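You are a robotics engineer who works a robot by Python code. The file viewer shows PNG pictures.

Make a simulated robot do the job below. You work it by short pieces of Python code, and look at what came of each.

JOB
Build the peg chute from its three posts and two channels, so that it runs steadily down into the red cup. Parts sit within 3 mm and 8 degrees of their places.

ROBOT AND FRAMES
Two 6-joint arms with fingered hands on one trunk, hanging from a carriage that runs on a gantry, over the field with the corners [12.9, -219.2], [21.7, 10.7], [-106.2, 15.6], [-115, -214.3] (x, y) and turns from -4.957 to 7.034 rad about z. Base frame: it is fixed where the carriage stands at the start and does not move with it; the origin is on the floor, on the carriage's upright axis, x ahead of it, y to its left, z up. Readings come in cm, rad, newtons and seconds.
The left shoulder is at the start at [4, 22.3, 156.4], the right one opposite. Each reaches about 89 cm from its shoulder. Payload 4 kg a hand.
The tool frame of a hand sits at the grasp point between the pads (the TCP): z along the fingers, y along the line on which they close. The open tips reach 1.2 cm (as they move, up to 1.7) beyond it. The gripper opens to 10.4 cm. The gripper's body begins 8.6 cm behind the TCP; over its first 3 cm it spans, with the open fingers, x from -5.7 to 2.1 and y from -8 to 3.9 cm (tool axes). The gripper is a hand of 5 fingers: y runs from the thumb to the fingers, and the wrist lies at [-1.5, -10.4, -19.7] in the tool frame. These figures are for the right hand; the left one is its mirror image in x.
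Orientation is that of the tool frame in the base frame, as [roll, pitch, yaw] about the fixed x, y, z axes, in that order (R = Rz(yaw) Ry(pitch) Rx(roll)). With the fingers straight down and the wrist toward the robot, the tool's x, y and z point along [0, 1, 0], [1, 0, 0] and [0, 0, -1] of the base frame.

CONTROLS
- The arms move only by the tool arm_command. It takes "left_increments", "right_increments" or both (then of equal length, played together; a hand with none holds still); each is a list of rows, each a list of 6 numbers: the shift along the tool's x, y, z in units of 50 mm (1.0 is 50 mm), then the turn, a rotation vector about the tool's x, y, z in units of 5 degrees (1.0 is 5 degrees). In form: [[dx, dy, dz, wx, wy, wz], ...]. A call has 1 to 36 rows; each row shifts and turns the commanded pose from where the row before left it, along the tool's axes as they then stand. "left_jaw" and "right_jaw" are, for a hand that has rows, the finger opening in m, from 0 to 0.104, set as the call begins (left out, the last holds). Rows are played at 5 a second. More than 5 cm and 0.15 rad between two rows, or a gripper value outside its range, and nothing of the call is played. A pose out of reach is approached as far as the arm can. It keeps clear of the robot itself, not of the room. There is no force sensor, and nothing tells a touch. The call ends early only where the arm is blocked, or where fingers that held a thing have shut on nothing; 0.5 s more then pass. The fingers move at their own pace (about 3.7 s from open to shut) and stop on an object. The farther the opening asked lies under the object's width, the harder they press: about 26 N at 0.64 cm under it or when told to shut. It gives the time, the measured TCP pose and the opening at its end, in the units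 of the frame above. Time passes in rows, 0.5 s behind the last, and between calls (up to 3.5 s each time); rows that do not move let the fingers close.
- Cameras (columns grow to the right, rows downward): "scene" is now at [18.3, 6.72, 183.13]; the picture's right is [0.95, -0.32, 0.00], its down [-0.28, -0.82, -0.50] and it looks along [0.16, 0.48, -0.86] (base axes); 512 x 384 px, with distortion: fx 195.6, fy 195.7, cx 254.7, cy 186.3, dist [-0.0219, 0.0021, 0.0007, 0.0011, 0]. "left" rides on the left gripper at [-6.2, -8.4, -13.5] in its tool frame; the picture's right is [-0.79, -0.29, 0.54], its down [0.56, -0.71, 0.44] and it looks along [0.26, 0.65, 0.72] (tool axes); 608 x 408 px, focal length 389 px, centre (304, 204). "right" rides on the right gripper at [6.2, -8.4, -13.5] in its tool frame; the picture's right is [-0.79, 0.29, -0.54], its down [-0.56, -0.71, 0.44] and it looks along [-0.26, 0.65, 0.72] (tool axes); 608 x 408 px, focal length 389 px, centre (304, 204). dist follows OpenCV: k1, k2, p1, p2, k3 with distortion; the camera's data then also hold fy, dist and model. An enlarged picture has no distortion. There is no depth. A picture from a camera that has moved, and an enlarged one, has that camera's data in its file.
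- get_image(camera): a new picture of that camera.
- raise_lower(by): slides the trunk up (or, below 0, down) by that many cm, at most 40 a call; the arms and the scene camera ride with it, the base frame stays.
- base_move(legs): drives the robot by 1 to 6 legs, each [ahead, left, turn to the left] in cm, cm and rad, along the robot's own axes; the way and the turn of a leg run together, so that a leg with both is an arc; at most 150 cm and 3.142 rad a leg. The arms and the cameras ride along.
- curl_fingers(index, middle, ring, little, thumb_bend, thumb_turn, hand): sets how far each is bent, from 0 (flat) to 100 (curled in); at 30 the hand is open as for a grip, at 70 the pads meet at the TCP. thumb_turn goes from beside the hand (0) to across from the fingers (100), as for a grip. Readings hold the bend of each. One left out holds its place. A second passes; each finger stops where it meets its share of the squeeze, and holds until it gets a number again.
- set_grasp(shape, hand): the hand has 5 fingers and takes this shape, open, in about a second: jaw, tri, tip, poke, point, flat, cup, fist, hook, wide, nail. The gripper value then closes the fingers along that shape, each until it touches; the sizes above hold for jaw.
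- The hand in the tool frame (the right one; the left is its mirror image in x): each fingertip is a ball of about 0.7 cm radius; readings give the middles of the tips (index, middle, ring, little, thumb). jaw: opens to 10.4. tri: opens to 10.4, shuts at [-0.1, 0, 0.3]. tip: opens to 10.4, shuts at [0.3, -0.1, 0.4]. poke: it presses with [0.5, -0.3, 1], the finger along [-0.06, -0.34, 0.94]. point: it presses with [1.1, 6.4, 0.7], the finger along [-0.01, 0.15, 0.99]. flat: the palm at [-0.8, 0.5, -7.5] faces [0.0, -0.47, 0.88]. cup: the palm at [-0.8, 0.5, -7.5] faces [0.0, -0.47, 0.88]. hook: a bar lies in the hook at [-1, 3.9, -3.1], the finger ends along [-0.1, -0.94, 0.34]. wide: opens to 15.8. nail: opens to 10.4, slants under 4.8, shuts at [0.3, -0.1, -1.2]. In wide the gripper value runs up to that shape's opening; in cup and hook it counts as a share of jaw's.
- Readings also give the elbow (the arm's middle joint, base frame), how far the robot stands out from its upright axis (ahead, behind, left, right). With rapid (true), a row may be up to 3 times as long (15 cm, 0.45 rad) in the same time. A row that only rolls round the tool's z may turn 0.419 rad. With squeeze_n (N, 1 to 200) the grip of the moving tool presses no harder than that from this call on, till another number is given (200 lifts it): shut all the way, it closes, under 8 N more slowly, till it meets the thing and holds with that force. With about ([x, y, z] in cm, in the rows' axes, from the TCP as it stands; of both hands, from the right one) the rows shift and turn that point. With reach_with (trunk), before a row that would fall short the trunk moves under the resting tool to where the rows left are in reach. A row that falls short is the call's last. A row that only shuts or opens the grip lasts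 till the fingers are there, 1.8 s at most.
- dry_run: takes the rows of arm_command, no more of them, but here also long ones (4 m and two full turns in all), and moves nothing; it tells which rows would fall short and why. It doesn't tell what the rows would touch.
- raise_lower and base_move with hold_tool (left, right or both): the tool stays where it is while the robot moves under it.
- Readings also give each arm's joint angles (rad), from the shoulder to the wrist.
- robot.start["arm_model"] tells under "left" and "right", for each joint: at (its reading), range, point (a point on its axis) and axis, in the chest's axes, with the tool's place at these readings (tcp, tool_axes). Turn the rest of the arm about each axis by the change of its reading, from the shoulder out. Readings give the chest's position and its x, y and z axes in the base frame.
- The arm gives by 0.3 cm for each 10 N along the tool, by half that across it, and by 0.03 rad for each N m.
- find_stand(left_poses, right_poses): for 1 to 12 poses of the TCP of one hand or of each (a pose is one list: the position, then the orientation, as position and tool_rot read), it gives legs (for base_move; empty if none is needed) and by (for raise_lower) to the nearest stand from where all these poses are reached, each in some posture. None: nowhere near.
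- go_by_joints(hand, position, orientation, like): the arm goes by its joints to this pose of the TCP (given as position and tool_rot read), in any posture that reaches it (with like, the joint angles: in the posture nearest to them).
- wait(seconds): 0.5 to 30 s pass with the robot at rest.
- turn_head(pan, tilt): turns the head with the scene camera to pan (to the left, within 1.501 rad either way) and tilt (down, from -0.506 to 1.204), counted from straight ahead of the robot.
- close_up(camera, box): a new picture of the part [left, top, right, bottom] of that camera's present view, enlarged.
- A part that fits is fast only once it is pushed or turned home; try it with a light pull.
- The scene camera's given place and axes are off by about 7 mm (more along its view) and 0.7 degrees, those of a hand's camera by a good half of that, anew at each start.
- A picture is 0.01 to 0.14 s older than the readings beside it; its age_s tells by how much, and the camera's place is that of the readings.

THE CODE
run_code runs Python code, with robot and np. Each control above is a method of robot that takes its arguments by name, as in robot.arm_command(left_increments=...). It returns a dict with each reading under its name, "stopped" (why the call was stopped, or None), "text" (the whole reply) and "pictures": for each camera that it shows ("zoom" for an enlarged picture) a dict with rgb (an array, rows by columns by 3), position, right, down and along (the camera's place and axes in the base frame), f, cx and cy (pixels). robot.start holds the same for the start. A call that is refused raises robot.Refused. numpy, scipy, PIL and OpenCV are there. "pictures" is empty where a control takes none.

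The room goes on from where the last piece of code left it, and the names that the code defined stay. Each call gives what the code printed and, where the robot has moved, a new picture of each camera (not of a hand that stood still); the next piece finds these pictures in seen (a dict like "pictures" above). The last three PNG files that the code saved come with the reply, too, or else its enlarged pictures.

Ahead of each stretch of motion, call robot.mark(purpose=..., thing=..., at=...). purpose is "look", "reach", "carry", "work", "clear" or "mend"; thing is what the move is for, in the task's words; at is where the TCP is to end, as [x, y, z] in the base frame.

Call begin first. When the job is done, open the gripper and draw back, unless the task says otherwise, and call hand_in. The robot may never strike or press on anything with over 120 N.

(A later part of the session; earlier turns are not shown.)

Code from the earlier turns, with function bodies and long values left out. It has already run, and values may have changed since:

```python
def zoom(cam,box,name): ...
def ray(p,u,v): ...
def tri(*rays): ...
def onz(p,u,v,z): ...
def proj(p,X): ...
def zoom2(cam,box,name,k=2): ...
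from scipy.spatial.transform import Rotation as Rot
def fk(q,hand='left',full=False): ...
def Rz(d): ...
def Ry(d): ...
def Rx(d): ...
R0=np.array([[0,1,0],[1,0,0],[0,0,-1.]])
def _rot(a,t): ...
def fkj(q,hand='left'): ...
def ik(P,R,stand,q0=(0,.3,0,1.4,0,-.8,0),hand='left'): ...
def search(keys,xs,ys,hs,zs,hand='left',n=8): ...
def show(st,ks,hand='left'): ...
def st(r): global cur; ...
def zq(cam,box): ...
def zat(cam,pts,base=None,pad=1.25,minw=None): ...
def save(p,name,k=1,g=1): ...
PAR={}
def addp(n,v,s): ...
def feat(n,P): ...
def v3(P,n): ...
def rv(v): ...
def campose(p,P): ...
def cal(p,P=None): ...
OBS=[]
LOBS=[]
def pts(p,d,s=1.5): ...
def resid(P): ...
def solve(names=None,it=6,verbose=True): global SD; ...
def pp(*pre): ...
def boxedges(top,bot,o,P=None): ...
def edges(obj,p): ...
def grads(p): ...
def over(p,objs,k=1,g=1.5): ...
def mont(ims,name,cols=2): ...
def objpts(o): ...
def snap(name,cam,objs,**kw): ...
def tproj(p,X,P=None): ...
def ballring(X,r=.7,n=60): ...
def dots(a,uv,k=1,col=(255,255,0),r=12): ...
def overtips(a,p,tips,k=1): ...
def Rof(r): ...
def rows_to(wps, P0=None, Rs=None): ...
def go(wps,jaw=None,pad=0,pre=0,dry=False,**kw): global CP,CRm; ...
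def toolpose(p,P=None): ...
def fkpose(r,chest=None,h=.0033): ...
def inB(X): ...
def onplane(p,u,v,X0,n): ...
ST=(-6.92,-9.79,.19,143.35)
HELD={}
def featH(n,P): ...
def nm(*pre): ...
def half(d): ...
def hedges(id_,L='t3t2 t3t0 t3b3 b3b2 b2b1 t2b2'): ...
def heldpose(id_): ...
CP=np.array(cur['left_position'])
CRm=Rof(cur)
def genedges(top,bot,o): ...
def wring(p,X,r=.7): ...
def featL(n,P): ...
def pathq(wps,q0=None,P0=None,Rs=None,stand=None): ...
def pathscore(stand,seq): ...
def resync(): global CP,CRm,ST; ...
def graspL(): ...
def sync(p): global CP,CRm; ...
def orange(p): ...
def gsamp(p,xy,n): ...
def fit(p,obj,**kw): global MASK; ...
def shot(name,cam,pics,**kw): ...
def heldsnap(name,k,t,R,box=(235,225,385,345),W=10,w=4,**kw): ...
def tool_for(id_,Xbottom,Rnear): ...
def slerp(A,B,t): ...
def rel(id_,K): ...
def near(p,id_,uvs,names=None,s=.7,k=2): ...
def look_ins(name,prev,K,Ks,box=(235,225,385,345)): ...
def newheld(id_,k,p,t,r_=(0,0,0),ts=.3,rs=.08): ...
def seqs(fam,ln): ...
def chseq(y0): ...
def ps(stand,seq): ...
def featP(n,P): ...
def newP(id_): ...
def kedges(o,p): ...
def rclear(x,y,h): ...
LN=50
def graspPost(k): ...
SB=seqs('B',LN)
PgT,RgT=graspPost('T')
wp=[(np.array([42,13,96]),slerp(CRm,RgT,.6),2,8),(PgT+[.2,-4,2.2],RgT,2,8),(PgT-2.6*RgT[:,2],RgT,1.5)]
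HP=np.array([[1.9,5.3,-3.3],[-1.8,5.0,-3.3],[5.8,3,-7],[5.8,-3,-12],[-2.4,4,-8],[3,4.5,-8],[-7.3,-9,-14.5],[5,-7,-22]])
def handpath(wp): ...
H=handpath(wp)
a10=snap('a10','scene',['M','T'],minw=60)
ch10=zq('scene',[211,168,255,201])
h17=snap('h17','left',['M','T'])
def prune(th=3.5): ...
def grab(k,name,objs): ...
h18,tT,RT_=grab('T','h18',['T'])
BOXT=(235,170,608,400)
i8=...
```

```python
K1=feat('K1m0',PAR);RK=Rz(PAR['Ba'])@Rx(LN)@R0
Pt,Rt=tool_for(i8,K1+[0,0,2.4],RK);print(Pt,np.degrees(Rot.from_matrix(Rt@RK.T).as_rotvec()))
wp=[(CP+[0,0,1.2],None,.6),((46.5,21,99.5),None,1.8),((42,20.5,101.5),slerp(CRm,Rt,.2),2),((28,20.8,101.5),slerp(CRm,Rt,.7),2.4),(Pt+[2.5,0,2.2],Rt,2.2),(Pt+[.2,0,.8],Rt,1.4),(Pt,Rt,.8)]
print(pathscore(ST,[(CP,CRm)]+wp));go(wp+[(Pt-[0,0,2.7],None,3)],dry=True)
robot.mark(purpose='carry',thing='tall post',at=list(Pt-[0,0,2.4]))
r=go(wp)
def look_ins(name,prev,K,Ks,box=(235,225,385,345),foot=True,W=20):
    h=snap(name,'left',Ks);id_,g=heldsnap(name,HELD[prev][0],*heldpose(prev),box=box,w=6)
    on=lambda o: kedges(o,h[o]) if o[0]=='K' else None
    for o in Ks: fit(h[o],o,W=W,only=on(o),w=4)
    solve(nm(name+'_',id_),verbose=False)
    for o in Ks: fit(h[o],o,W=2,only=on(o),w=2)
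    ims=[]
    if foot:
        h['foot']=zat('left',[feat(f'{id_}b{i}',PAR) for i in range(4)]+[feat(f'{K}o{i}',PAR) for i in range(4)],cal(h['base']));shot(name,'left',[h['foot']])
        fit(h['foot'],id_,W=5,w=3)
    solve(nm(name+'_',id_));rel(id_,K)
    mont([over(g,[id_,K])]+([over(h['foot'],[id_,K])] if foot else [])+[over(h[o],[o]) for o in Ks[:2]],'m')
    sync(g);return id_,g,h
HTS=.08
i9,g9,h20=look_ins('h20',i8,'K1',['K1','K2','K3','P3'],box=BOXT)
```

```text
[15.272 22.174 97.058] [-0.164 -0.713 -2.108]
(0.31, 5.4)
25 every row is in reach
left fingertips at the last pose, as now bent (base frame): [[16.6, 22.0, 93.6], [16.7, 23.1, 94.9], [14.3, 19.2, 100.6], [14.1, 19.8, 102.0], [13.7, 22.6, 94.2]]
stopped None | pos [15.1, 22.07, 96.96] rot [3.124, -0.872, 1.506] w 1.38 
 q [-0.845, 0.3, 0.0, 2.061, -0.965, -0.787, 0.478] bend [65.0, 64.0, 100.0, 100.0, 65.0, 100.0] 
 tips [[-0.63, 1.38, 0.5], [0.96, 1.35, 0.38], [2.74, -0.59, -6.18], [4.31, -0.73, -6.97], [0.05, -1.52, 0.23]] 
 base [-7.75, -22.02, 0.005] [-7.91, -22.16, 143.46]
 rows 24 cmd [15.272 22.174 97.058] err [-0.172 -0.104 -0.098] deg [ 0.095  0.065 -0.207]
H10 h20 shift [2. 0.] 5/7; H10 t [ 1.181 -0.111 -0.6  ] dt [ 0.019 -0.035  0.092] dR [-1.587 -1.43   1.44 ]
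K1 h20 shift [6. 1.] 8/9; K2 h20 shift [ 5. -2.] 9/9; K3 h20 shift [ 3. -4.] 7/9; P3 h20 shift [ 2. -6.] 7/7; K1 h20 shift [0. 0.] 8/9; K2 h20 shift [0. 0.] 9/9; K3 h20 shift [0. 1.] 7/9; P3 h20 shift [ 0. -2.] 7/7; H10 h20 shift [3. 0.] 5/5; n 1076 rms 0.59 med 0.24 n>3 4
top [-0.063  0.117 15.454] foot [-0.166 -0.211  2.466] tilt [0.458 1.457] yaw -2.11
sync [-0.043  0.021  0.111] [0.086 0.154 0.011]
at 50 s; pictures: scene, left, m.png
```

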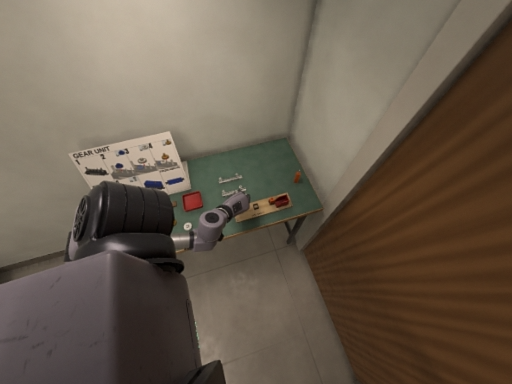

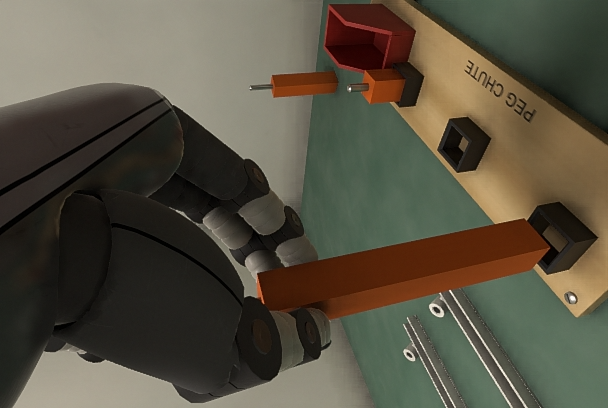

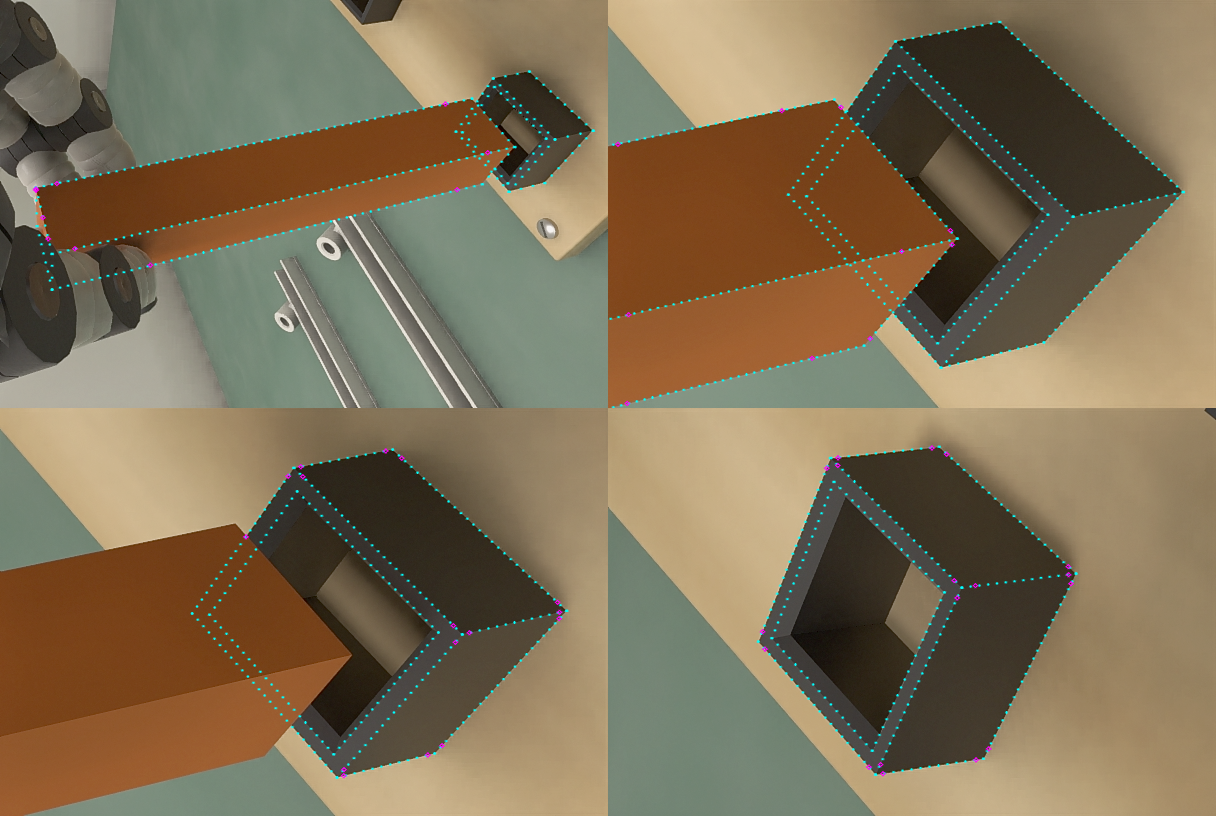

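```python
cA=zq('left',[385,280,500,370]);cB=zq('left',[400,300,560,408]);shot('h20','left',[cA,cB]);save(cA,'m2',2,1.3)
solve();prune();rel(i9,'K1');sync(g9);pp(i9,'B')
K1=feat('K1m0',PAR);Pt,Rt=tool_for(i9,K1+[0,0,1.6],RK)
r=go([(Pt,Rt,.3)])
HTS=.04
i10,g10,h21=look_ins('h21',i9,'K1',['K1','K2','K3'],box=BOXT)
```

```text
n 1076 rms 0.54 med 0.22 n>3 3
pruned 1
top [-0.062  0.099 15.465] foot [-0.166 -0.212  2.471] tilt [0.459 1.38 ] yaw -2.13
sync [-0.013 -0.021  0.009] [ 0.062  0.001 -0.047]
Bx=23.167±0.026  By=22.093±0.023  Ba=-2.158±0.040  Bd=7.991±0.010  Bt=0.826±0.020  H10_t0=1.186±0.029  H10_r0=0.016±0.002  H10_t1=-0.104±0.031  H10_r1=-0.897±0.004  H10_t2=-0.586±0.046  H10_r2=0.007±0.003
stopped None | pos [15.33, 22.08, 96.29] rot [3.118, -0.893, 1.55] w 1.25 
 q [-0.803, 0.253, 0.0, 2.018, -1.014, -0.798, 0.487] bend [65.0, 64.0, 97.0, 98.0, 65.0, 100.0] 
 tips [[-0.63, 1.38, 0.5], [0.96, 1.35, 0.38], [2.55, -0.63, -5.77], [4.17, -0.84, -6.41], [-0.03, -1.68, 0.48]] 
 base [-7.75, -22.01, 0.005] [-7.92, -22.15, 143.46]
 rows 3 cmd [15.297 22.108 96.305] err [ 0.033 -0.028 -0.015] deg [-0.232  0.123 -0.045]
H11 h21 shift [2. 0.] 5/7; H11 t [ 1.17  -0.14  -0.539] dt [-0.016 -0.036  0.047] dR [-1.106  1.103 -0.409]
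K1 h21 shift [ 9. -9.] 8/9; K2 h21 shift [ 7. -9.] 9/9; K3 h21 shift [ 5. -7.] 7/9; K1 h21 shift [0. 0.] 8/9; K2 h21 shift [0. 0.] 9/9; K3 h21 shift [0. 0.] 7/9; H11 h21 shift [4. 0.] 5/5; n 1142 rms 0.59 med 0.21 n>3 3
top [ 0.137  0.055 14.676] foot [0.301 0.252 1.68 ] tilt [-0.73  -0.875] yaw -0.43
sync [0.17  0.017 0.123] [-0.123  0.177  0.03 ]
at 52 s; pictures: scene, left, m2.png, m.png
```

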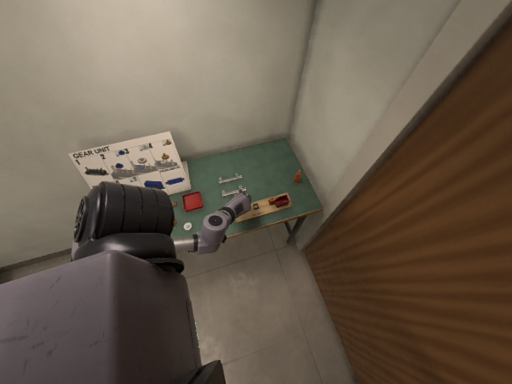

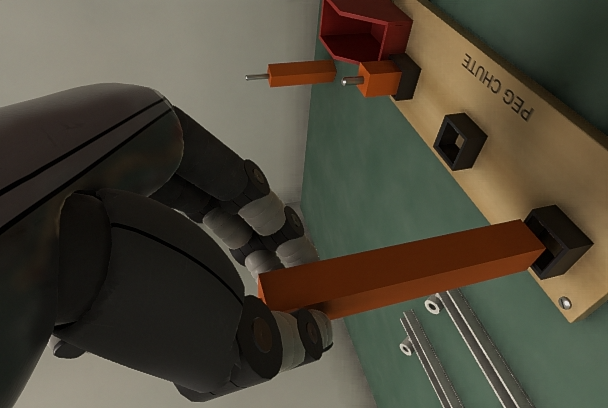

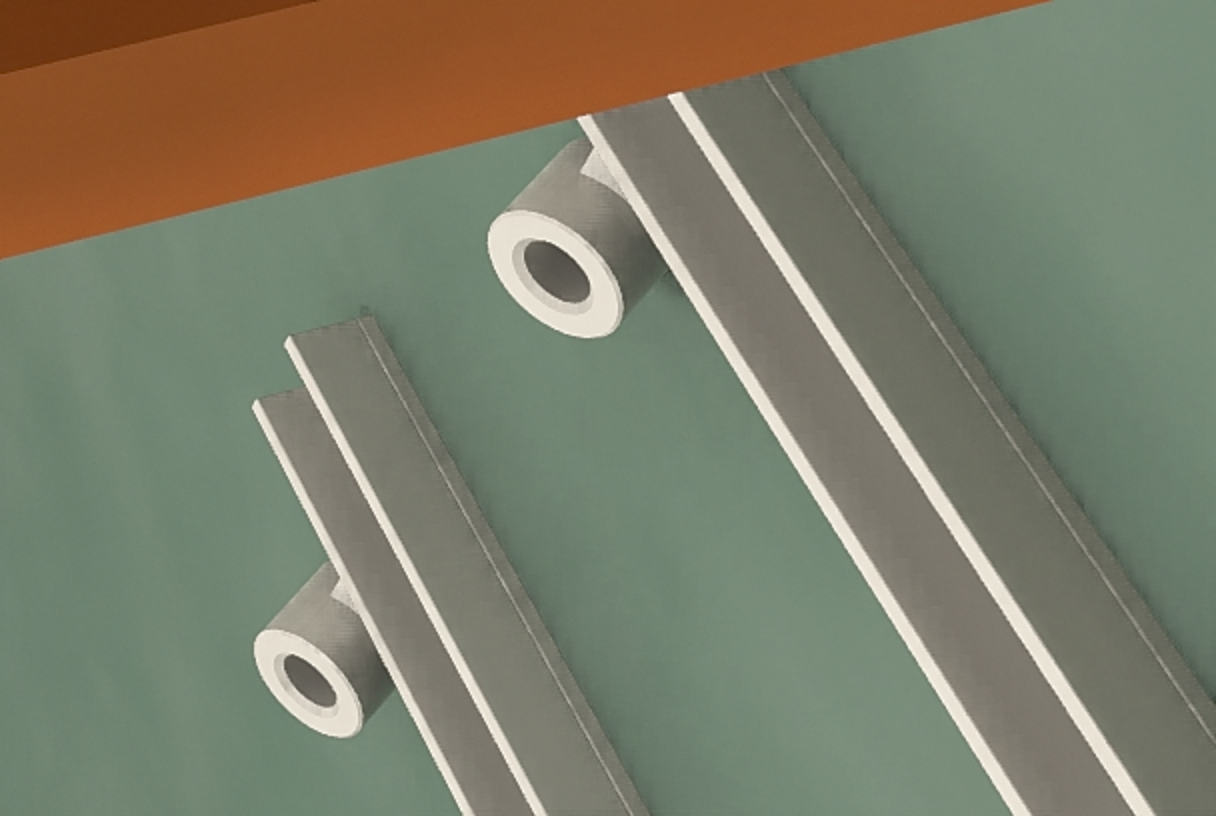

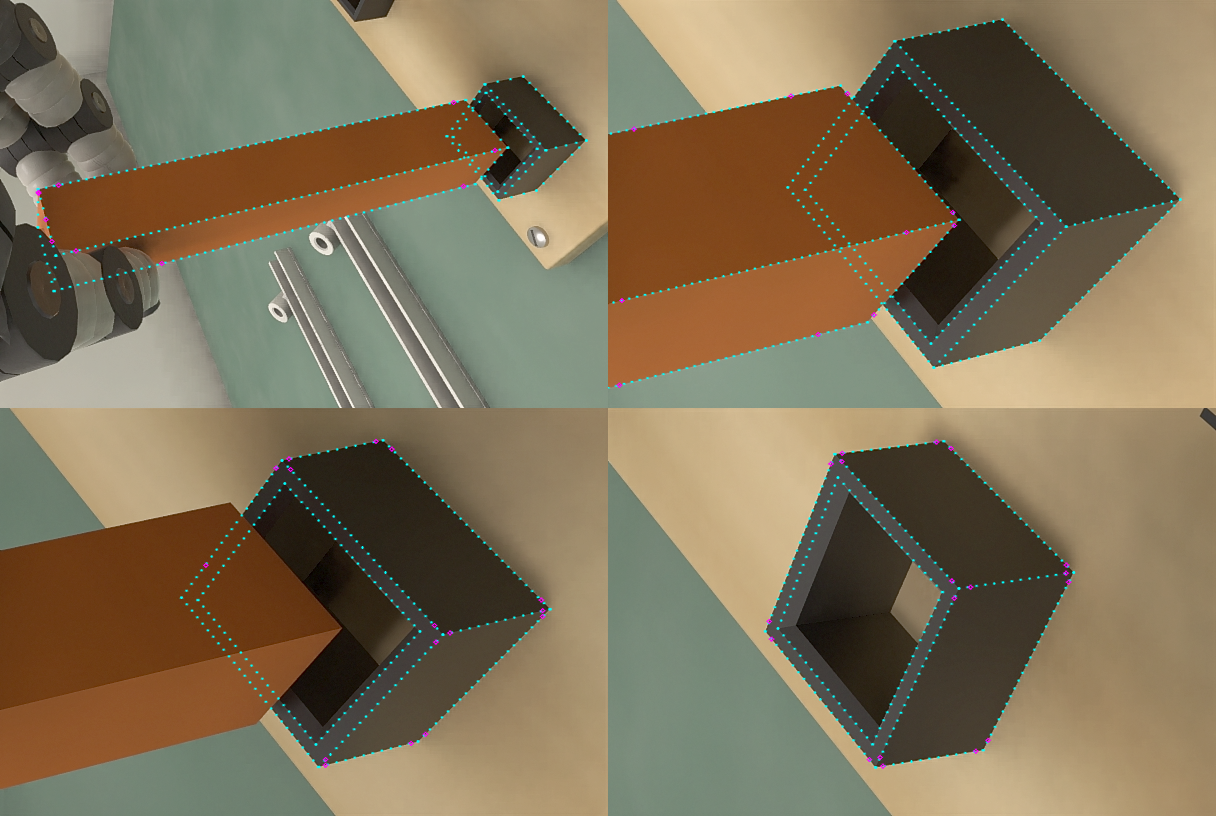

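```python
r=go([(CP+[-.2,-.19,-.12],None,.3),(CP+[-.2,-.19,-.42],None,.15)])
i11,g11,h22=look_ins('h22',i10,'K1',['K1','K2','K3'],box=BOXT)
```

```text
stopped None | pos [15.19, 22.01, 95.9] rot [3.118, -0.893, 1.55] w 1.29 
 q [-0.805, 0.243, 0.0, 2.005, -1.035, -0.787, 0.503] bend [64.0, 64.0, 98.0, 98.0, 65.0, 100.0] 
 tips [[-0.63, 1.38, 0.5], [1.05, 1.54, 0.42], [2.59, -0.68, -5.87], [4.19, -0.88, -6.53], [0.02, -1.62, 0.24]] 
 base [-7.75, -22.01, 0.005] [-7.91, -22.15, 143.46]
 rows 4 cmd [15.267 21.935 96.008] err [-0.077  0.075 -0.108] deg [-0.109 -0.054 -0.074]
H12 h22 shift [-2.  0.] 2/7; H12 t [ 1.214 -0.112 -0.584] dt [ 0.045  0.029 -0.049] dR [-0.637  1.778  0.944]
K1 h22 shift [15.  1.] 8/9; K2 h22 shift [14.  0.] 9/9; K3 h22 shift [12. -2.] 7/9; K1 h22 shift [0. 0.] 8/9; K2 h22 shift [0. 0.] 9/9; K3 h22 shift [0. 0.] 7/9; H12 h22 shift [5. 5.] 1/5; n 1196 rms 0.58 med 0.21 n>3 3
top [-0.05  -0.167 14.355] foot [0.068 0.43  1.371] tilt [-0.523 -2.656] yaw -1.01
sync [-0.021 -0.012  0.033] [ 0.037 -0.044 -0.029]
at 53 s; pictures: scene, left, m.png
```

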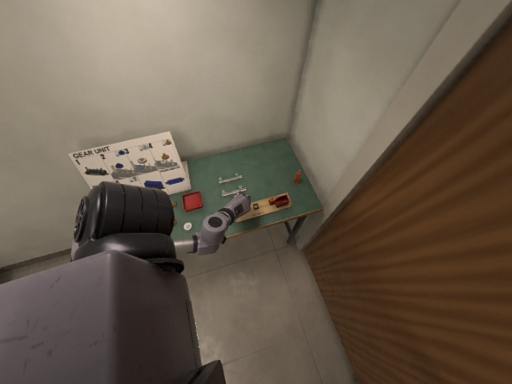

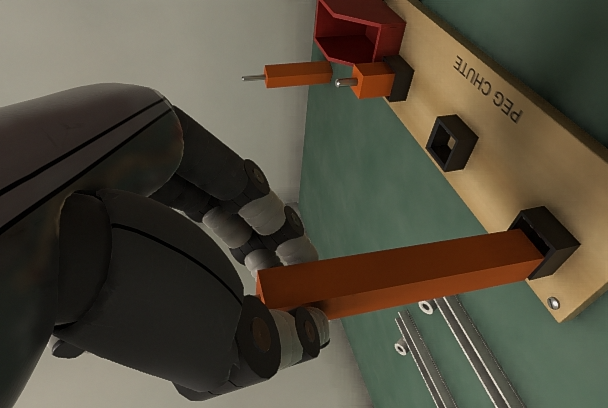

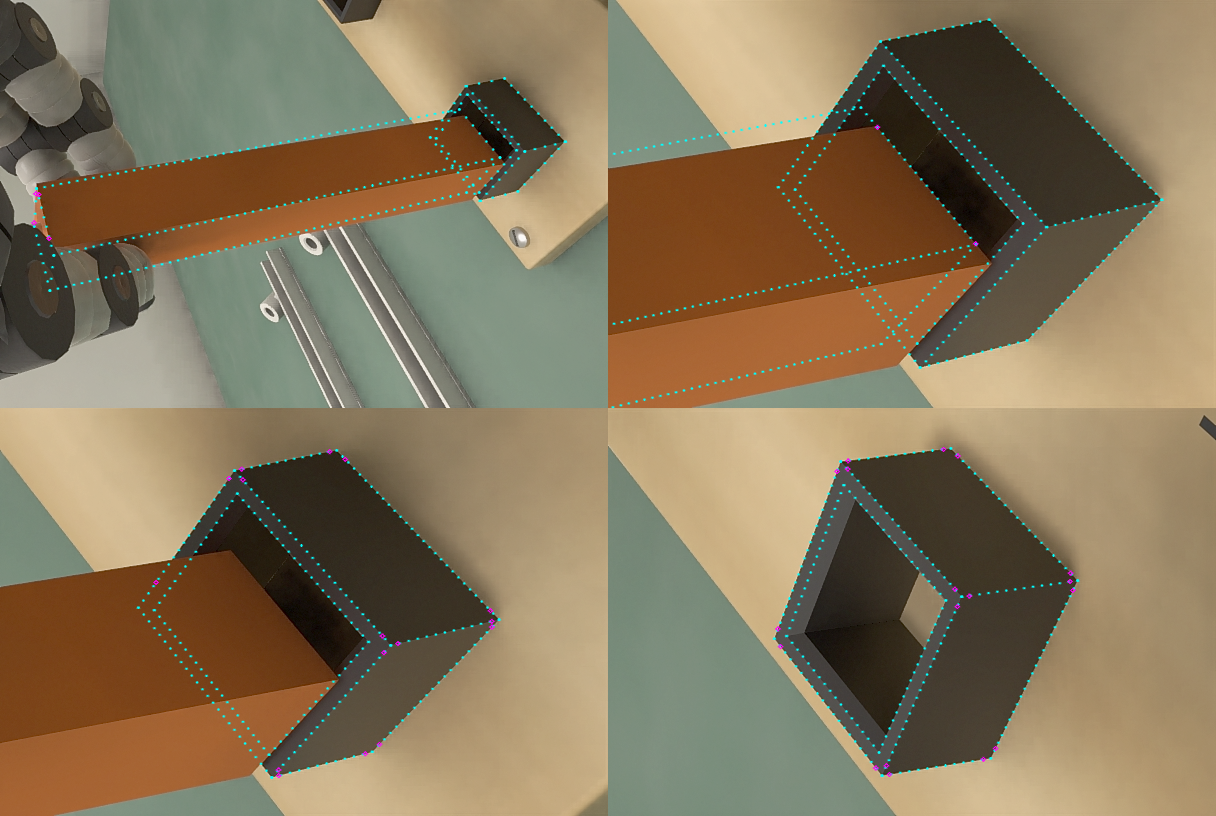

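```python
def refit(id_,g,h,K,corners):
    LOBS[:]=[l for l in LOBS if not l[1].startswith(id_)]
    pts(h['foot'],{id_+k:v for k,v in corners.items()},2.)
    solve(nm(id_),verbose=False);fit(g,id_,W=5,w=6,frac=.25);solve(nm(id_),verbose=False);fit(h['foot'],id_,W=3,w=3);solve(nm(id_));rel(id_,K)
    mont([over(g,[id_,K]),over(h['foot'],[id_,K])],'m')
print(proj(cal(h22['foot']),[feat(f'{i11}b{i}',PAR) for i in range(4)]))
refit(i11,g11,h22,'K1',dict(b3=(877-608,126),b2=(990-608,263),b1=(899-608,365)))
for i_ in (i8,i9,i10,i11): print(heldpose(i_)[0],np.degrees(Rot.from_matrix(RK@heldpose(i_)[1]).as_rotvec()))
```

```text
[[170.163 209.937]
 [272.737 343.479]
 [367.697 243.862]
 [252.425 107.136]]
H12 h22 shift [-2. -2.] 7/9; H12 h22 shift [0. 1.] 5/5; n 1220 rms 0.58 med 0.21 n>3 3
top [ 0.051 -0.209 14.356] foot [-0.197  0.43   1.376] tilt [ 1.103 -2.846] yaw 0.33
[ 1.161 -0.076 -0.692] [ 0.151  0.721 -0.045]
[ 1.186 -0.104 -0.586] [-1.391  0.989 -2.135]
[ 1.169 -0.141 -0.535] [-0.404  0.066 -2.582]
[ 1.187 -0.013 -0.618] [ 1.566  1.903 -1.87 ]
at 53 s; pictures: m.png
```

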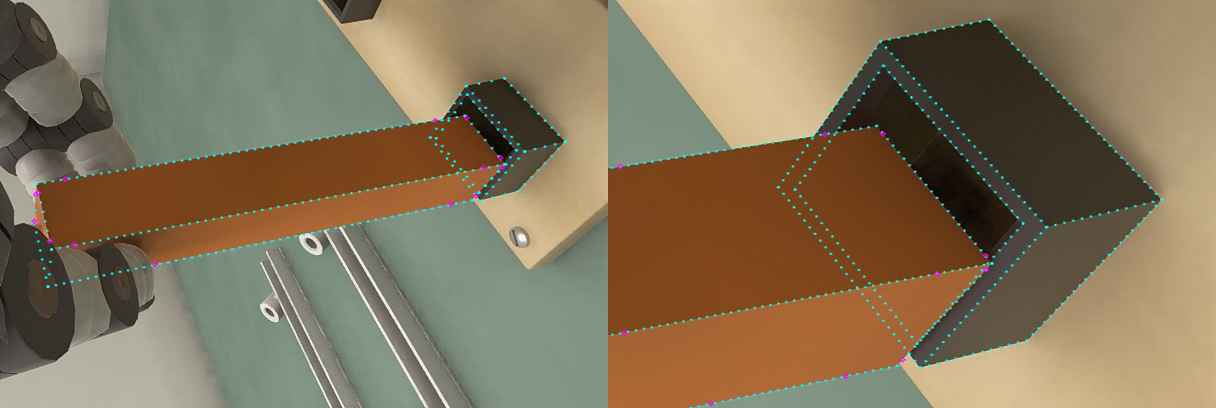

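```python
sync(g11)
R1=Rx(-1.3)@Ry(-.3)@CRm
r=go([(CP+[.02,-.03,.03],R1,.3,.7),(CP+[.02,-.03,-.25],None,.1)])
def look_ins(name,prev,K,Ks,box=(235,225,385,345),W=20):
    h=snap(name,'left',Ks);g=zq('left',box);shot(name,'left',[g]);id_='H%02d'%(len(HELD)+1);t,R=heldpose(prev)
    newheld(id_,HELD[prev][0],g,t,Rot.from_matrix(R@R0).as_rotvec(),ts=.15,rs=.05)
    on=lambda o: kedges(o,h[o]) if o[0]=='K' else None
    for o in Ks: fit(h[o],o,W=W,only=on(o),w=4)
    sk=[(f'{id_}b{i}',f'{id_}b{(i+1)%4}') for i in range(4)]
    fit(g,id_,W=3,w=16,frac=.25,only=[e for e in edges(id_,g) if e[0][3]!=e[1][3]]);solve(nm(name+'_',id_),verbose=False)
    fit(g,id_,W=6,w=3,frac=.25,skip=sk);solve(nm(name+'_',id_),verbose=False)
    for o in Ks: fit(h[o],o,W=2,only=on(o),w=2)
    h['foot']=zat('left',[feat(f'{id_}b{i}',PAR) for i in range(4)]+[feat(f'{K}o{i}',PAR) for i in range(4)],cal(h['base']));shot(name,'left',[h['foot']])
    fit(h['foot'],id_,W=5,w=3,skip=sk if (feat(id_+'c',PAR)-feat(K+'m0',PAR))[2]<1.45 else ())
    solve(nm(name+'_',id_));rel(id_,K);print('in hand',heldpose(id_)[0],np.degrees(Rot.from_matrix(RK@heldpose(id_)[1]).as_rotvec()))
    mont([over(g,[id_,K]),over(h['foot'],[id_,K])],'m')
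    sync(g);return id_,g,h
i12,g12,h23=look_ins('h23',i11,'K1',['K1','K2','K3'],box=BOXT)
```

```text
sync [0. 0. 0.] [0. 0. 0.]
stopped None | pos [15.28, 21.91, 95.7] rot [3.102, -0.877, 1.563] w 1.3 
 q [-0.808, 0.25, 0.0, 2.0, -1.03, -0.775, 0.525] bend [65.0, 64.0, 97.0, 98.0, 65.0, 100.0] 
 tips [[-0.73, 1.34, 0.42], [0.97, 1.44, 0.47], [2.6, -0.61, -5.88], [4.19, -0.88, -6.53], [-0.01, -1.68, 0.29]] 
 base [-7.75, -22.01, 0.005] [-7.91, -22.15, 143.45]
 rows 5 cmd [15.266 21.892 95.791] err [ 0.014  0.018 -0.091] deg [ 0.23  -0.277 -0.011]
K1 h23 shift [3. 8.] 8/9; K2 h23 shift [1. 6.] 9/9; K3 h23 shift [-1.  5.] 7/9; H13 h23 shift [3. 3.] 3/3; H13 h23 shift [-6.  1.] 4/7; K1 h23 shift [0. 0.] 8/9; K2 h23 shift [0. 0.] 9/9; K3 h23 shift [0. 0.] 7/9; H13 h23 shift [2. 1.] 3/3; n 1282 rms 0.58 med 0.21 n>3 4
top [ 0.074 -0.212 14.288] foot [-0.17   0.461  1.31 ] tilt [ 1.083 -2.995] yaw 0.01
in hand [ 1.355 -0.017 -0.748] [ 2.76   2.461 -2.178]
sync [ 0.025 -0.005 -0.025] [ 0.238 -0.257 -0.028]
at 54 s; pictures: scene, m.png
```

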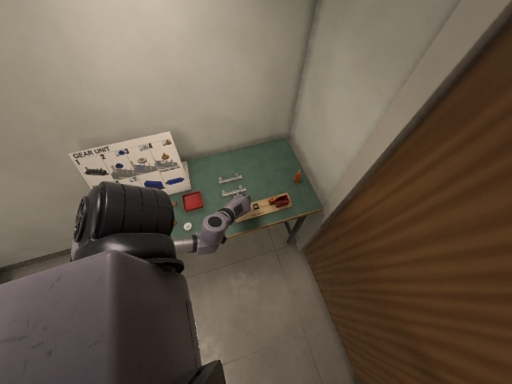

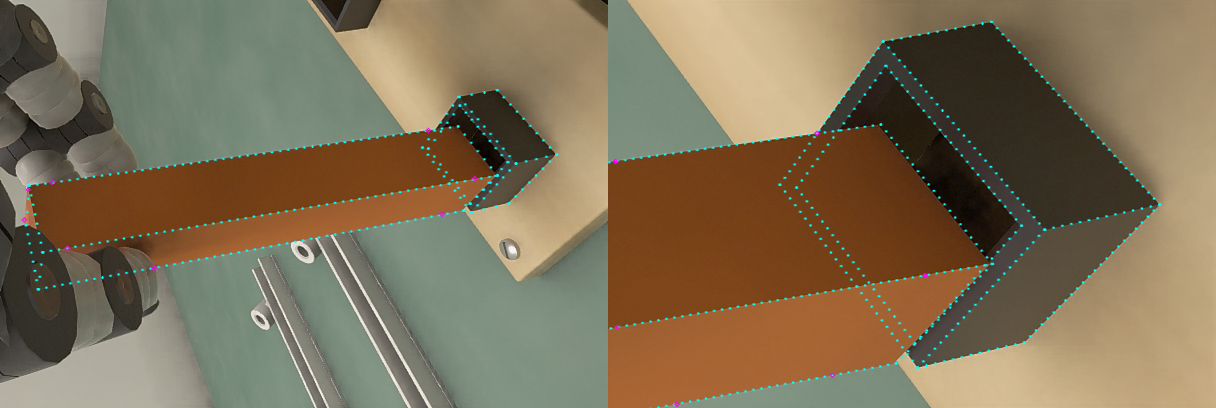

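```python
robot.mark(purpose='mend',thing='tall post',at=list(CP+[0,.1,.35]))
R1=Rx(-2.2)@Ry(-.5)@CRm
r=go([(CP+[0,0,.4],None,.4),(CP+[0,.15,.4],R1,.4,1.2)],jaw=0,squeeze_n=10,pre=3)
i13,g13,h24=look_ins('h24',i12,'K1',['K1','K2','K3'],box=BOXT)
```

```text
stopped None | pos [15.15, 22.1, 95.86] rot [3.096, -0.84, 1.569] w 1.22 
 q [-0.824, 0.281, 0.0, 2.028, -0.969, -0.784, 0.525] bend [65.0, 65.0, 100.0, 100.0, 65.0, 100.0] 
 tips [[-0.73, 1.34, 0.42], [0.97, 1.44, 0.47], [2.67, -0.44, -6.57], [4.33, -0.72, -6.92], [0.06, -1.51, 0.35]] 
 base [-7.75, -22.01, 0.005] [-7.92, -22.14, 143.46]
 rows 7 cmd [15.292 22.037 96.166] err [-0.142  0.063 -0.306] deg [0.07  0.267 0.087]
K1 h24 shift [ 5. -9.] 8/9; K2 h24 shift [ 4. -9.] 9/9; K3 h24 shift [ 3. -6.] 7/9; H14 h24 shift [-3. -3.] 3/3; H14 h24 shift [-1.  0.] 5/7; K1 h24 shift [0. 0.] 8/9; K2 h24 shift [0. 0.] 9/9; K3 h24 shift [0. 0.] 7/9; H14 h24 shift [5. 1.] 4/5; n 1348 rms 0.57 med 0.2 n>3 4
top [ 0.029  0.012 14.578] foot [-0.06   0.306  1.584] tilt [ 0.394 -1.308] yaw 1.21
in hand [ 1.341  0.047 -0.81 ] [ 3.132  1.898 -1.008]
sync [-0.095  0.079 -0.131] [0.149 0.412 0.038]
at 56 s; pictures: scene, m.png
```

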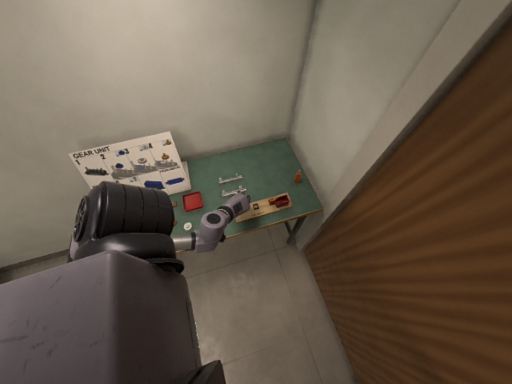

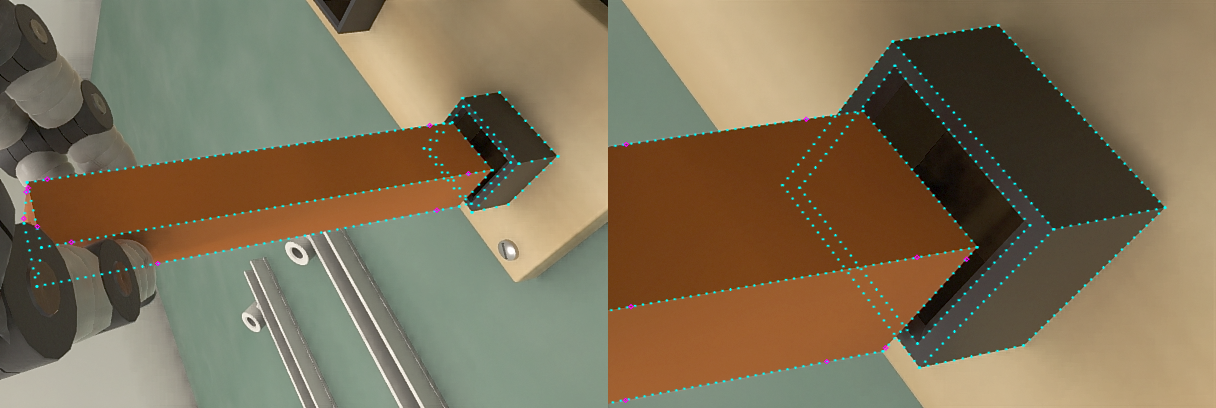

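```python
robot.mark(purpose='carry',thing='tall post',at=list(CP+[0,0,-1.6]))
R1=Rz(-1)@Rx(-1.4)@Ry(-.2)@CRm
r=go([(CP+[0,-.04,0],R1,.4,1.),(CP+[0,-.04,0],None,1),(CP+[0,-.04,-.5],None,.17)])
i14,g14,h25=look_ins('h25',i13,'K1',['K1','K2','K3'],box=BOXT)
```

```text
stopped None | pos [15.13, 22.15, 95.39] rot [3.086, -0.812, 1.561] w 1.22 
 q [-0.836, 0.305, 0.0, 2.021, -0.958, -0.756, 0.564] bend [65.0, 65.0, 100.0, 100.0, 65.0, 100.0] 
 tips [[-0.73, 1.34, 0.42], [0.97, 1.44, 0.47], [2.67, -0.44, -6.57], [4.33, -0.72, -6.92], [0.06, -1.51, 0.35]] 
 base [-7.75, -22.01, 0.005] [-7.91, -22.16, 143.46]
 rows 6 cmd [15.197 22.076 95.535] err [-0.067  0.074 -0.145] deg [-0.288 -0.331  0.172]
K1 h25 shift [ 0. -7.] 7/9; K2 h25 shift [-1. -9.] 9/9; K3 h25 shift [-2. -8.] 7/9; H15 h25 shift [2. 0.] 3/3; H15 h25 shift [0. 0.] 5/7; K1 h25 shift [0. 0.] 7/9; K2 h25 shift [0. 0.] 9/9; K3 h25 shift [0. 0.] 7/9; H15 h25 shift [0. 1.] 3/3; n 1410 rms 0.56 med 0.2 n>3 4
top [-0.035 -0.01  14.079] foot [0.02  0.013 1.081] tilt [-0.244 -0.1  ] yaw 0.58
in hand [ 1.331  0.042 -0.824] [ 3.574  1.822 -0.859]
sync [-0.049 -0.006  0.007] [-0.271 -0.312  0.216]
at 58 s; pictures: scene, left, m.png
```

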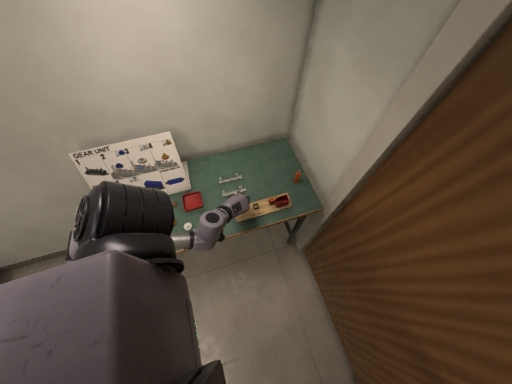

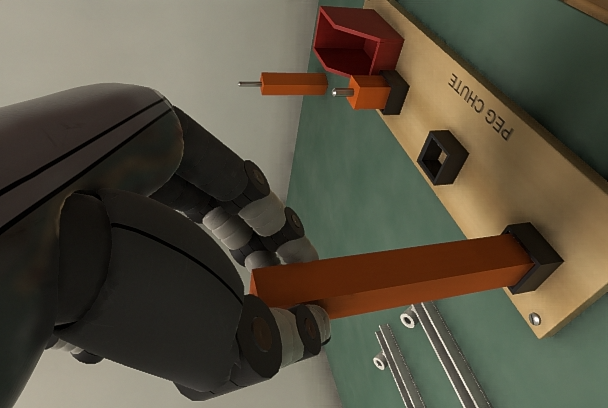

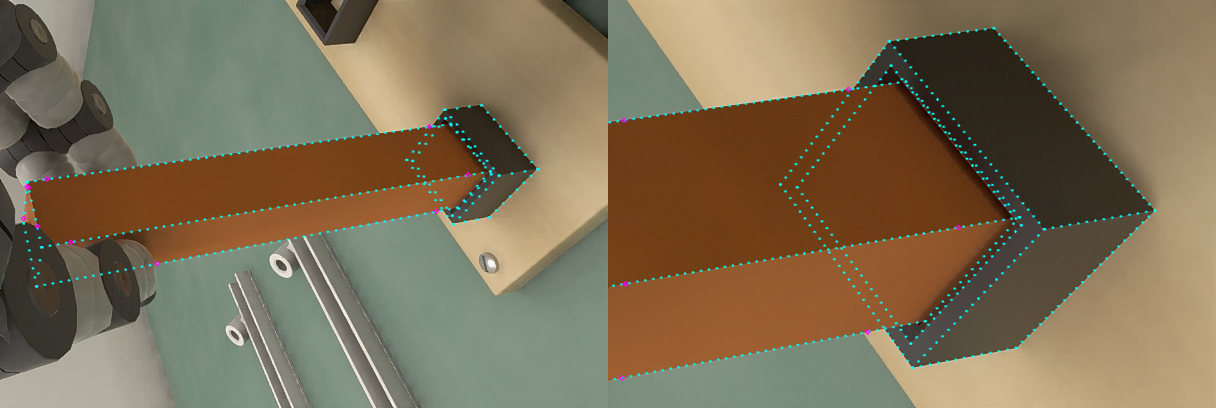

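```python
cC=zq('left',[360,290,500,408]);shot('h25','left',[cC])
robot.mark(purpose='work',thing='tall post',at=list(CP+[0,0,-1.1]))
r=go([(CP+[0.02,0,-1.4],None,.28)],pad=1)
i15,g15,h26=look_ins('h26',i14,'K1',['K1','K2','K3'],box=BOXT)
```

```text
stopped None | pos [15.14, 22.07, 94.29] rot [3.081, -0.813, 1.564] w 1.23 
 q [-0.822, 0.295, 0.0, 1.97, -0.998, -0.728, 0.606] bend [65.0, 65.0, 100.0, 100.0, 65.0, 100.0] 
 tips [[-0.73, 1.34, 0.42], [0.97, 1.44, 0.47], [2.67, -0.44, -6.57], [4.33, -0.72, -6.92], [0.06, -1.51, 0.35]] 
 base [-7.75, -22.01, 0.005] [-7.89, -22.12, 143.47]
 rows 7 cmd [15.167 22.069 94.143] err [-0.027  0.001  0.147] deg [ 0.039 -0.217 -0.08 ]
K1 h26 shift [ 9. -4.] 7/9; K2 h26 shift [ 9. -3.] 9/9; K3 h26 shift [ 8. -2.] 7/9; H16 h26 shift [-2.  1.] 3/3; H16 h26 shift [-3.  0.] 5/7; K1 h26 shift [0. 0.] 7/9; K2 h26 shift [0. 0.] 9/9; K3 h26 shift [0. 0.] 7/9; H16 h26 shift [1. 1.] 3/3; n 1472 rms 0.55 med 0.2 n>3 4
top [ 0.04   0.029 12.982] foot [ 0.021  0.006 -0.016] tilt [0.085 0.103] yaw 0.23
in hand [ 1.387  0.05  -0.88 ] [ 3.232  2.343 -1.123]
sync [0.056 0.042 0.223] [ 0.135 -0.184 -0.069]
at 59 s; pictures: scene, left, m.png
```

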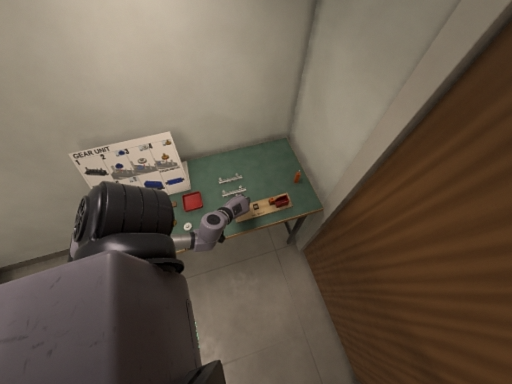

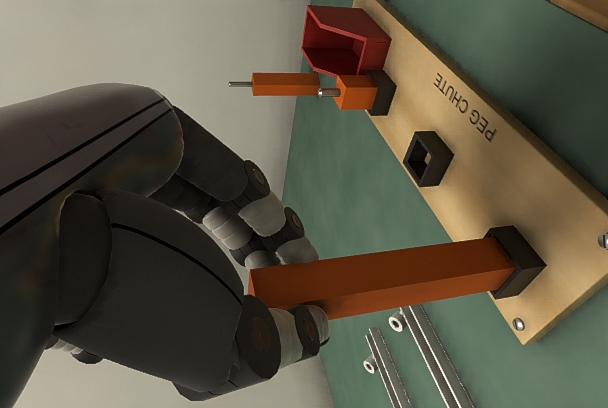

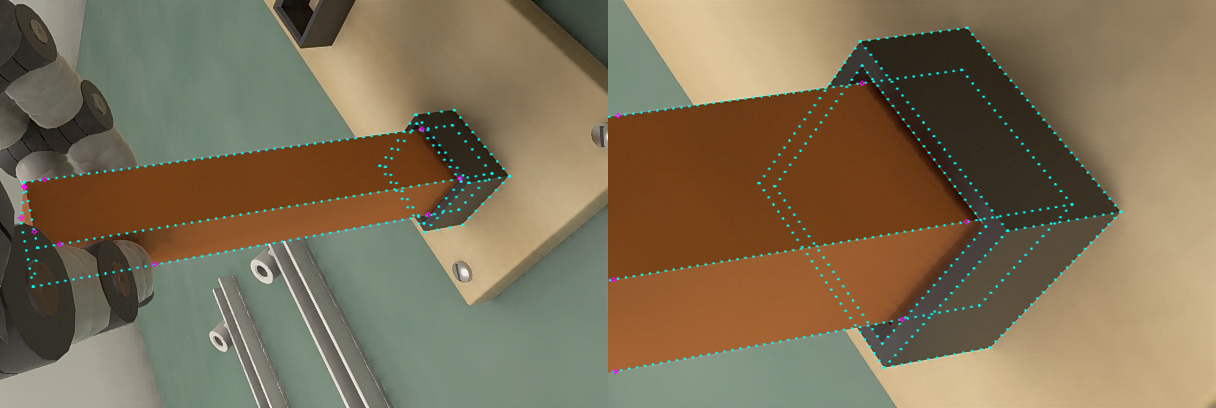

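```python
cD=zq('left',[350,295,500,408]);shot('h26','left',[cD])
r=go([(CP+[-.03,-.02,.5],None,.25)])
i16,g16,h27=look_ins('h27',i15,'K1',['K1','K2','K3'],box=BOXT)
```

```text
stopped None | pos [15.02, 21.99, 94.39] rot [3.084, -0.812, 1.563] w 1.22 
 q [-0.827, 0.297, 0.0, 1.986, -0.984, -0.737, 0.592] bend [65.0, 65.0, 100.0, 100.0, 65.0, 100.0] 
 tips [[-0.73, 1.34, 0.42], [0.97, 1.44, 0.47], [2.67, -0.44, -6.57], [4.33, -0.72, -6.92], [0.06, -1.51, 0.35]] 
 base [-7.75, -22.02, 0.005] [-7.91, -22.15, 143.45]
 rows 3 cmd [15.193 22.091 94.866] err [-0.173 -0.101 -0.476] deg [-0.153  0.085  0.056]
K1 h27 shift [ 7. -1.] 7/9; K2 h27 shift [ 6. -3.] 9/9; K3 h27 shift [ 5. -3.] 7/9; H17 h27 shift [-2. -1.] 3/3; H17 h27 shift [ 4. -1.] 5/7; K1 h27 shift [0. 0.] 7/9; K2 h27 shift [0. 0.] 9/9; K3 h27 shift [0. 0.] 7/9; H17 h27 shift [-5.  2.] 3/3; n 1534 rms 0.55 med 0.2 n>3 4
top [-0.111 -0.084 13.171] foot [0.005 0.014 0.174] tilt [-0.516 -0.435] yaw 0.49
in hand [ 1.317  0.028 -0.847] [ 4.015  1.578 -0.922]
sync [-0.109 -0.071 -0.235] [-0.247  0.154  0.022]
at 60 s; pictures: scene, m.png
```

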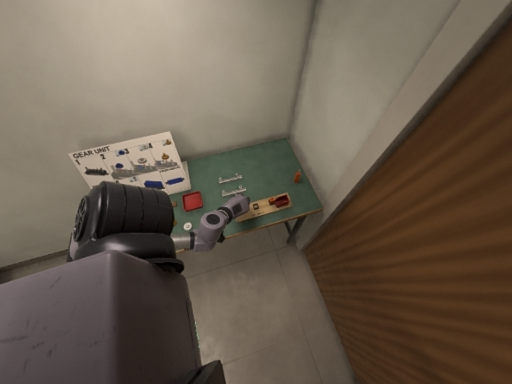

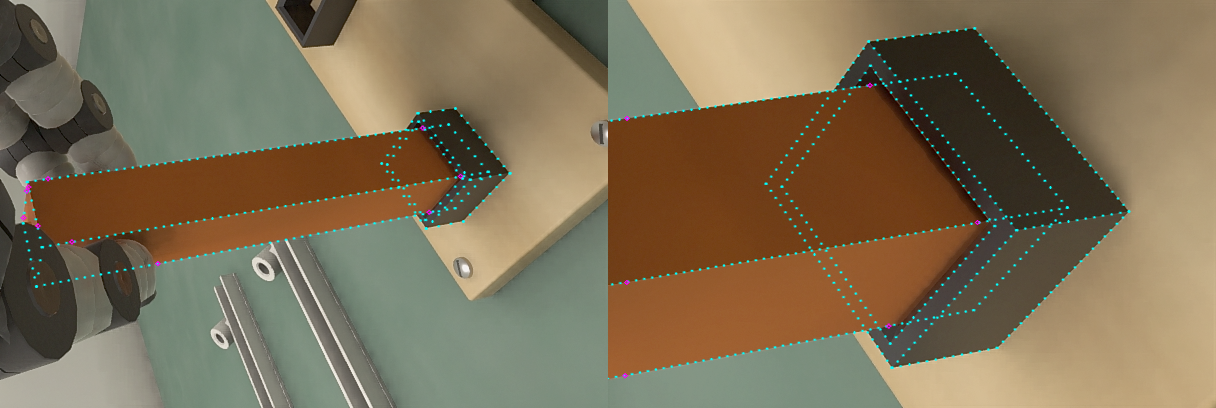

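```python
r=go([(CP+[.08,.06,-.38],None,.2)])
PgM,RgM=graspPost('M')
robot.mark(purpose='clear',thing='tall post',at=list(CP+[0,-4,3]))
r=go([(CP+[0,0,.15],None,.1),(CP+[0,-1,.9],None,1.2),(CP+[0,-4,3],None,1.5)],jaw=3.8,pre=2)
newP('P1')
h28=snap('h28','left',['K1','K2','K3','P1'])
for o in ['K1','K2','K3']: fit(h28[o],o,W=20,only=kedges(o,h28[o]),w=4)
solve(nm('h28'));fit(h28['P1'],'P1',W=4,w=5);solve(nm('h28','P1'));pp('P1');sync(h28['P1'])
cE=[zat('left',[X],cal(h28['base']),minw=130) for X in [(20,34,83),(10.5,34,83),(20,42,83)]];shot('h28','left',cE)
mont([over(h28['P1'],['P1'])]+[over(c,[]) for c in cE],'m')
```

```text
stopped None | pos [15.15, 22.06, 94.25] rot [3.083, -0.813, 1.563] w 1.22 
 q [-0.82, 0.295, 0.0, 1.974, -0.991, -0.731, 0.597] bend [65.0, 65.0, 100.0, 100.0, 65.0, 100.0] 
 tips [[-0.73, 1.34, 0.42], [0.97, 1.44, 0.47], [2.67, -0.44, -6.57], [4.33, -0.72, -6.92], [0.06, -1.51, 0.35]] 
 base [-7.75, -22.01, 0.005] [-7.91, -22.13, 143.46]
 rows 2 cmd [15.164 22.08  94.25 ] err [-0.014 -0.02  -0.   ] deg [ 0.151 -0.109 -0.008]
stopped None | pos [15.06, 18.36, 97.15] rot [3.087, -0.81, 1.559] w 3.65 
 q [-0.822, 0.119, 0.0, 2.103, -0.979, -0.737, 0.37] bend [55.0, 55.0, 95.0, 96.0, 56.0, 100.0] 
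 tips [[-0.75, 2.56, 0.36], [1.01, 2.63, 0.4], [2.66, -0.68, -5.45], [4.17, -0.96, -6.23], [0.02, -2.62, 0.33]] 
 base [-7.75, -22.01, 0.005] [-7.92, -22.15, 143.46]
 rows 9 cmd [15.164 18.08  97.25 ] err [-0.104  0.28  -0.1  ] deg [-0.02   0.051 -0.071]
K1 h28 shift [ 3. -1.] 7/9; K2 h28 shift [ 4. -1.] 9/9; K3 h28 shift [4. 0.] 7/9; n 1580 rms 0.54 med 0.2 n>3 4
P1 h28 shift [ 0. -2.] 5/7; n 1590 rms 0.54 med 0.2 n>3 4
P1_t0=0.019±0.014  P1_r0=0.001±0.005  P1_t1=-0.006±0.023  P1_r1=0.001±0.003  P1_t2=0.004±0.025  P1_r2=0.004±0.006
sync [ 0.117  0.241 -0.026] [0.199 0.032 0.012]
at 64 s; pictures: scene, left, m.png
```

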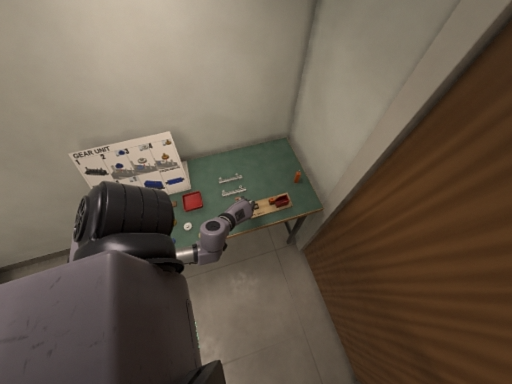

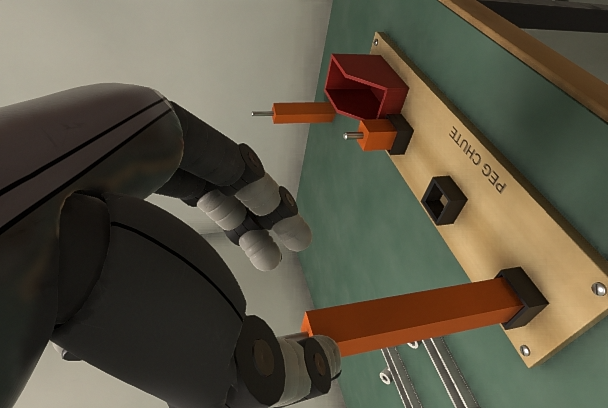

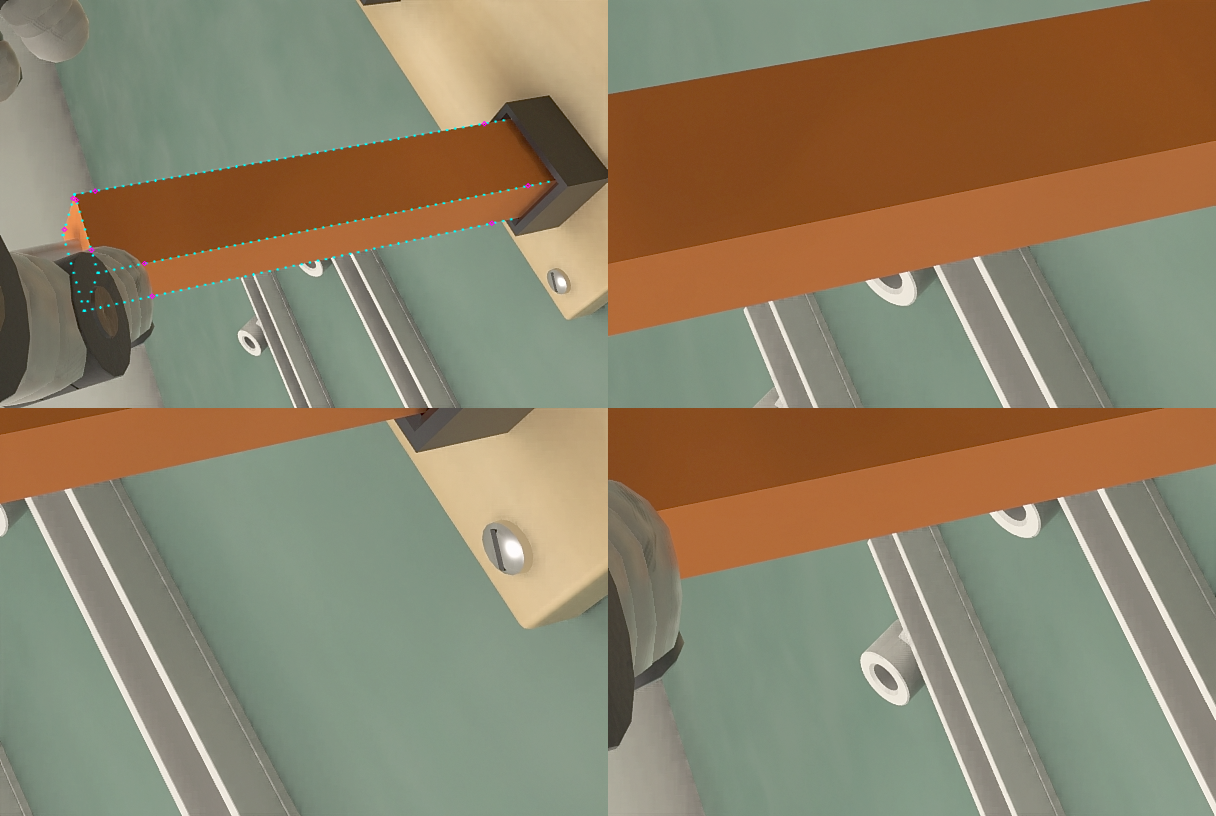

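```python
PgM,RgM=graspPost('M')
wp=[((24,18,97.2),slerp(CRm,RgM,.2),2.4),((40,22,94.5),slerp(CRm,RgM,.8),2.6),(PgM-4.5*RgM[:,2],RgM,2),(PgM-2.6*RgM[:,2],RgM,1.2)]
print(pathscore(ST,[(CP,CRm)]+wp+[(PgM,None,2)]));go(wp+[(PgM,None,2)],dry=True)
robot.mark(purpose='reach',thing='middle post',at=list(PgM))
r=go(wp)
h29=snap('h29','left',['M'])
fit(h29['M'],'M',W=16);solve(nm('h29'));sync(h29['M'])
a11=snap('a10','scene',['P1','P3']);ch11=zq('scene',[211,168,255,201]);shot('a10','scene',[ch11])
mont([over(h29['M'],['M']),over(a11['P1'],['P1','P3'])],'m')
```

```text
(0.34, 2.3)
20 every row is in reach
left fingertips at the last pose, as now bent (base frame): [[50.2, 27.5, 87.6], [50.6, 28.6, 88.9], [46.2, 26.7, 94.0], [46.1, 27.3, 95.6], [45.5, 30.0, 88.2]]
stopped None | pos [47.14, 26.99, 90.14] rot [-3.14, -0.87, 1.159] w 3.65 
 q [0.101, 0.272, 0.0, 1.204, -0.398, -0.389, -0.311] bend [55.0, 55.0, 95.0, 96.0, 56.0, 100.0] 
 tips [[-0.75, 2.56, 0.36], [1.01, 2.63, 0.4], [2.66, -0.68, -5.45], [4.17, -0.96, -6.23], [0.02, -2.62, 0.33]] 
 base [-7.75, -22.01, 0.005] [-7.9, -22.14, 143.46]
 rows 18 cmd [47.191 27.227 90.238] err [-0.051 -0.237 -0.098] deg [-0.117  0.115 -0.229]
M h29 shift [5. 0.] 7/9; n 1604 rms 0.54 med 0.2 n>3 4
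sync [-0.005 -0.316  0.011] [-0.174  0.1   -0.171]
at 68 s; pictures: scene, left, m.png
```

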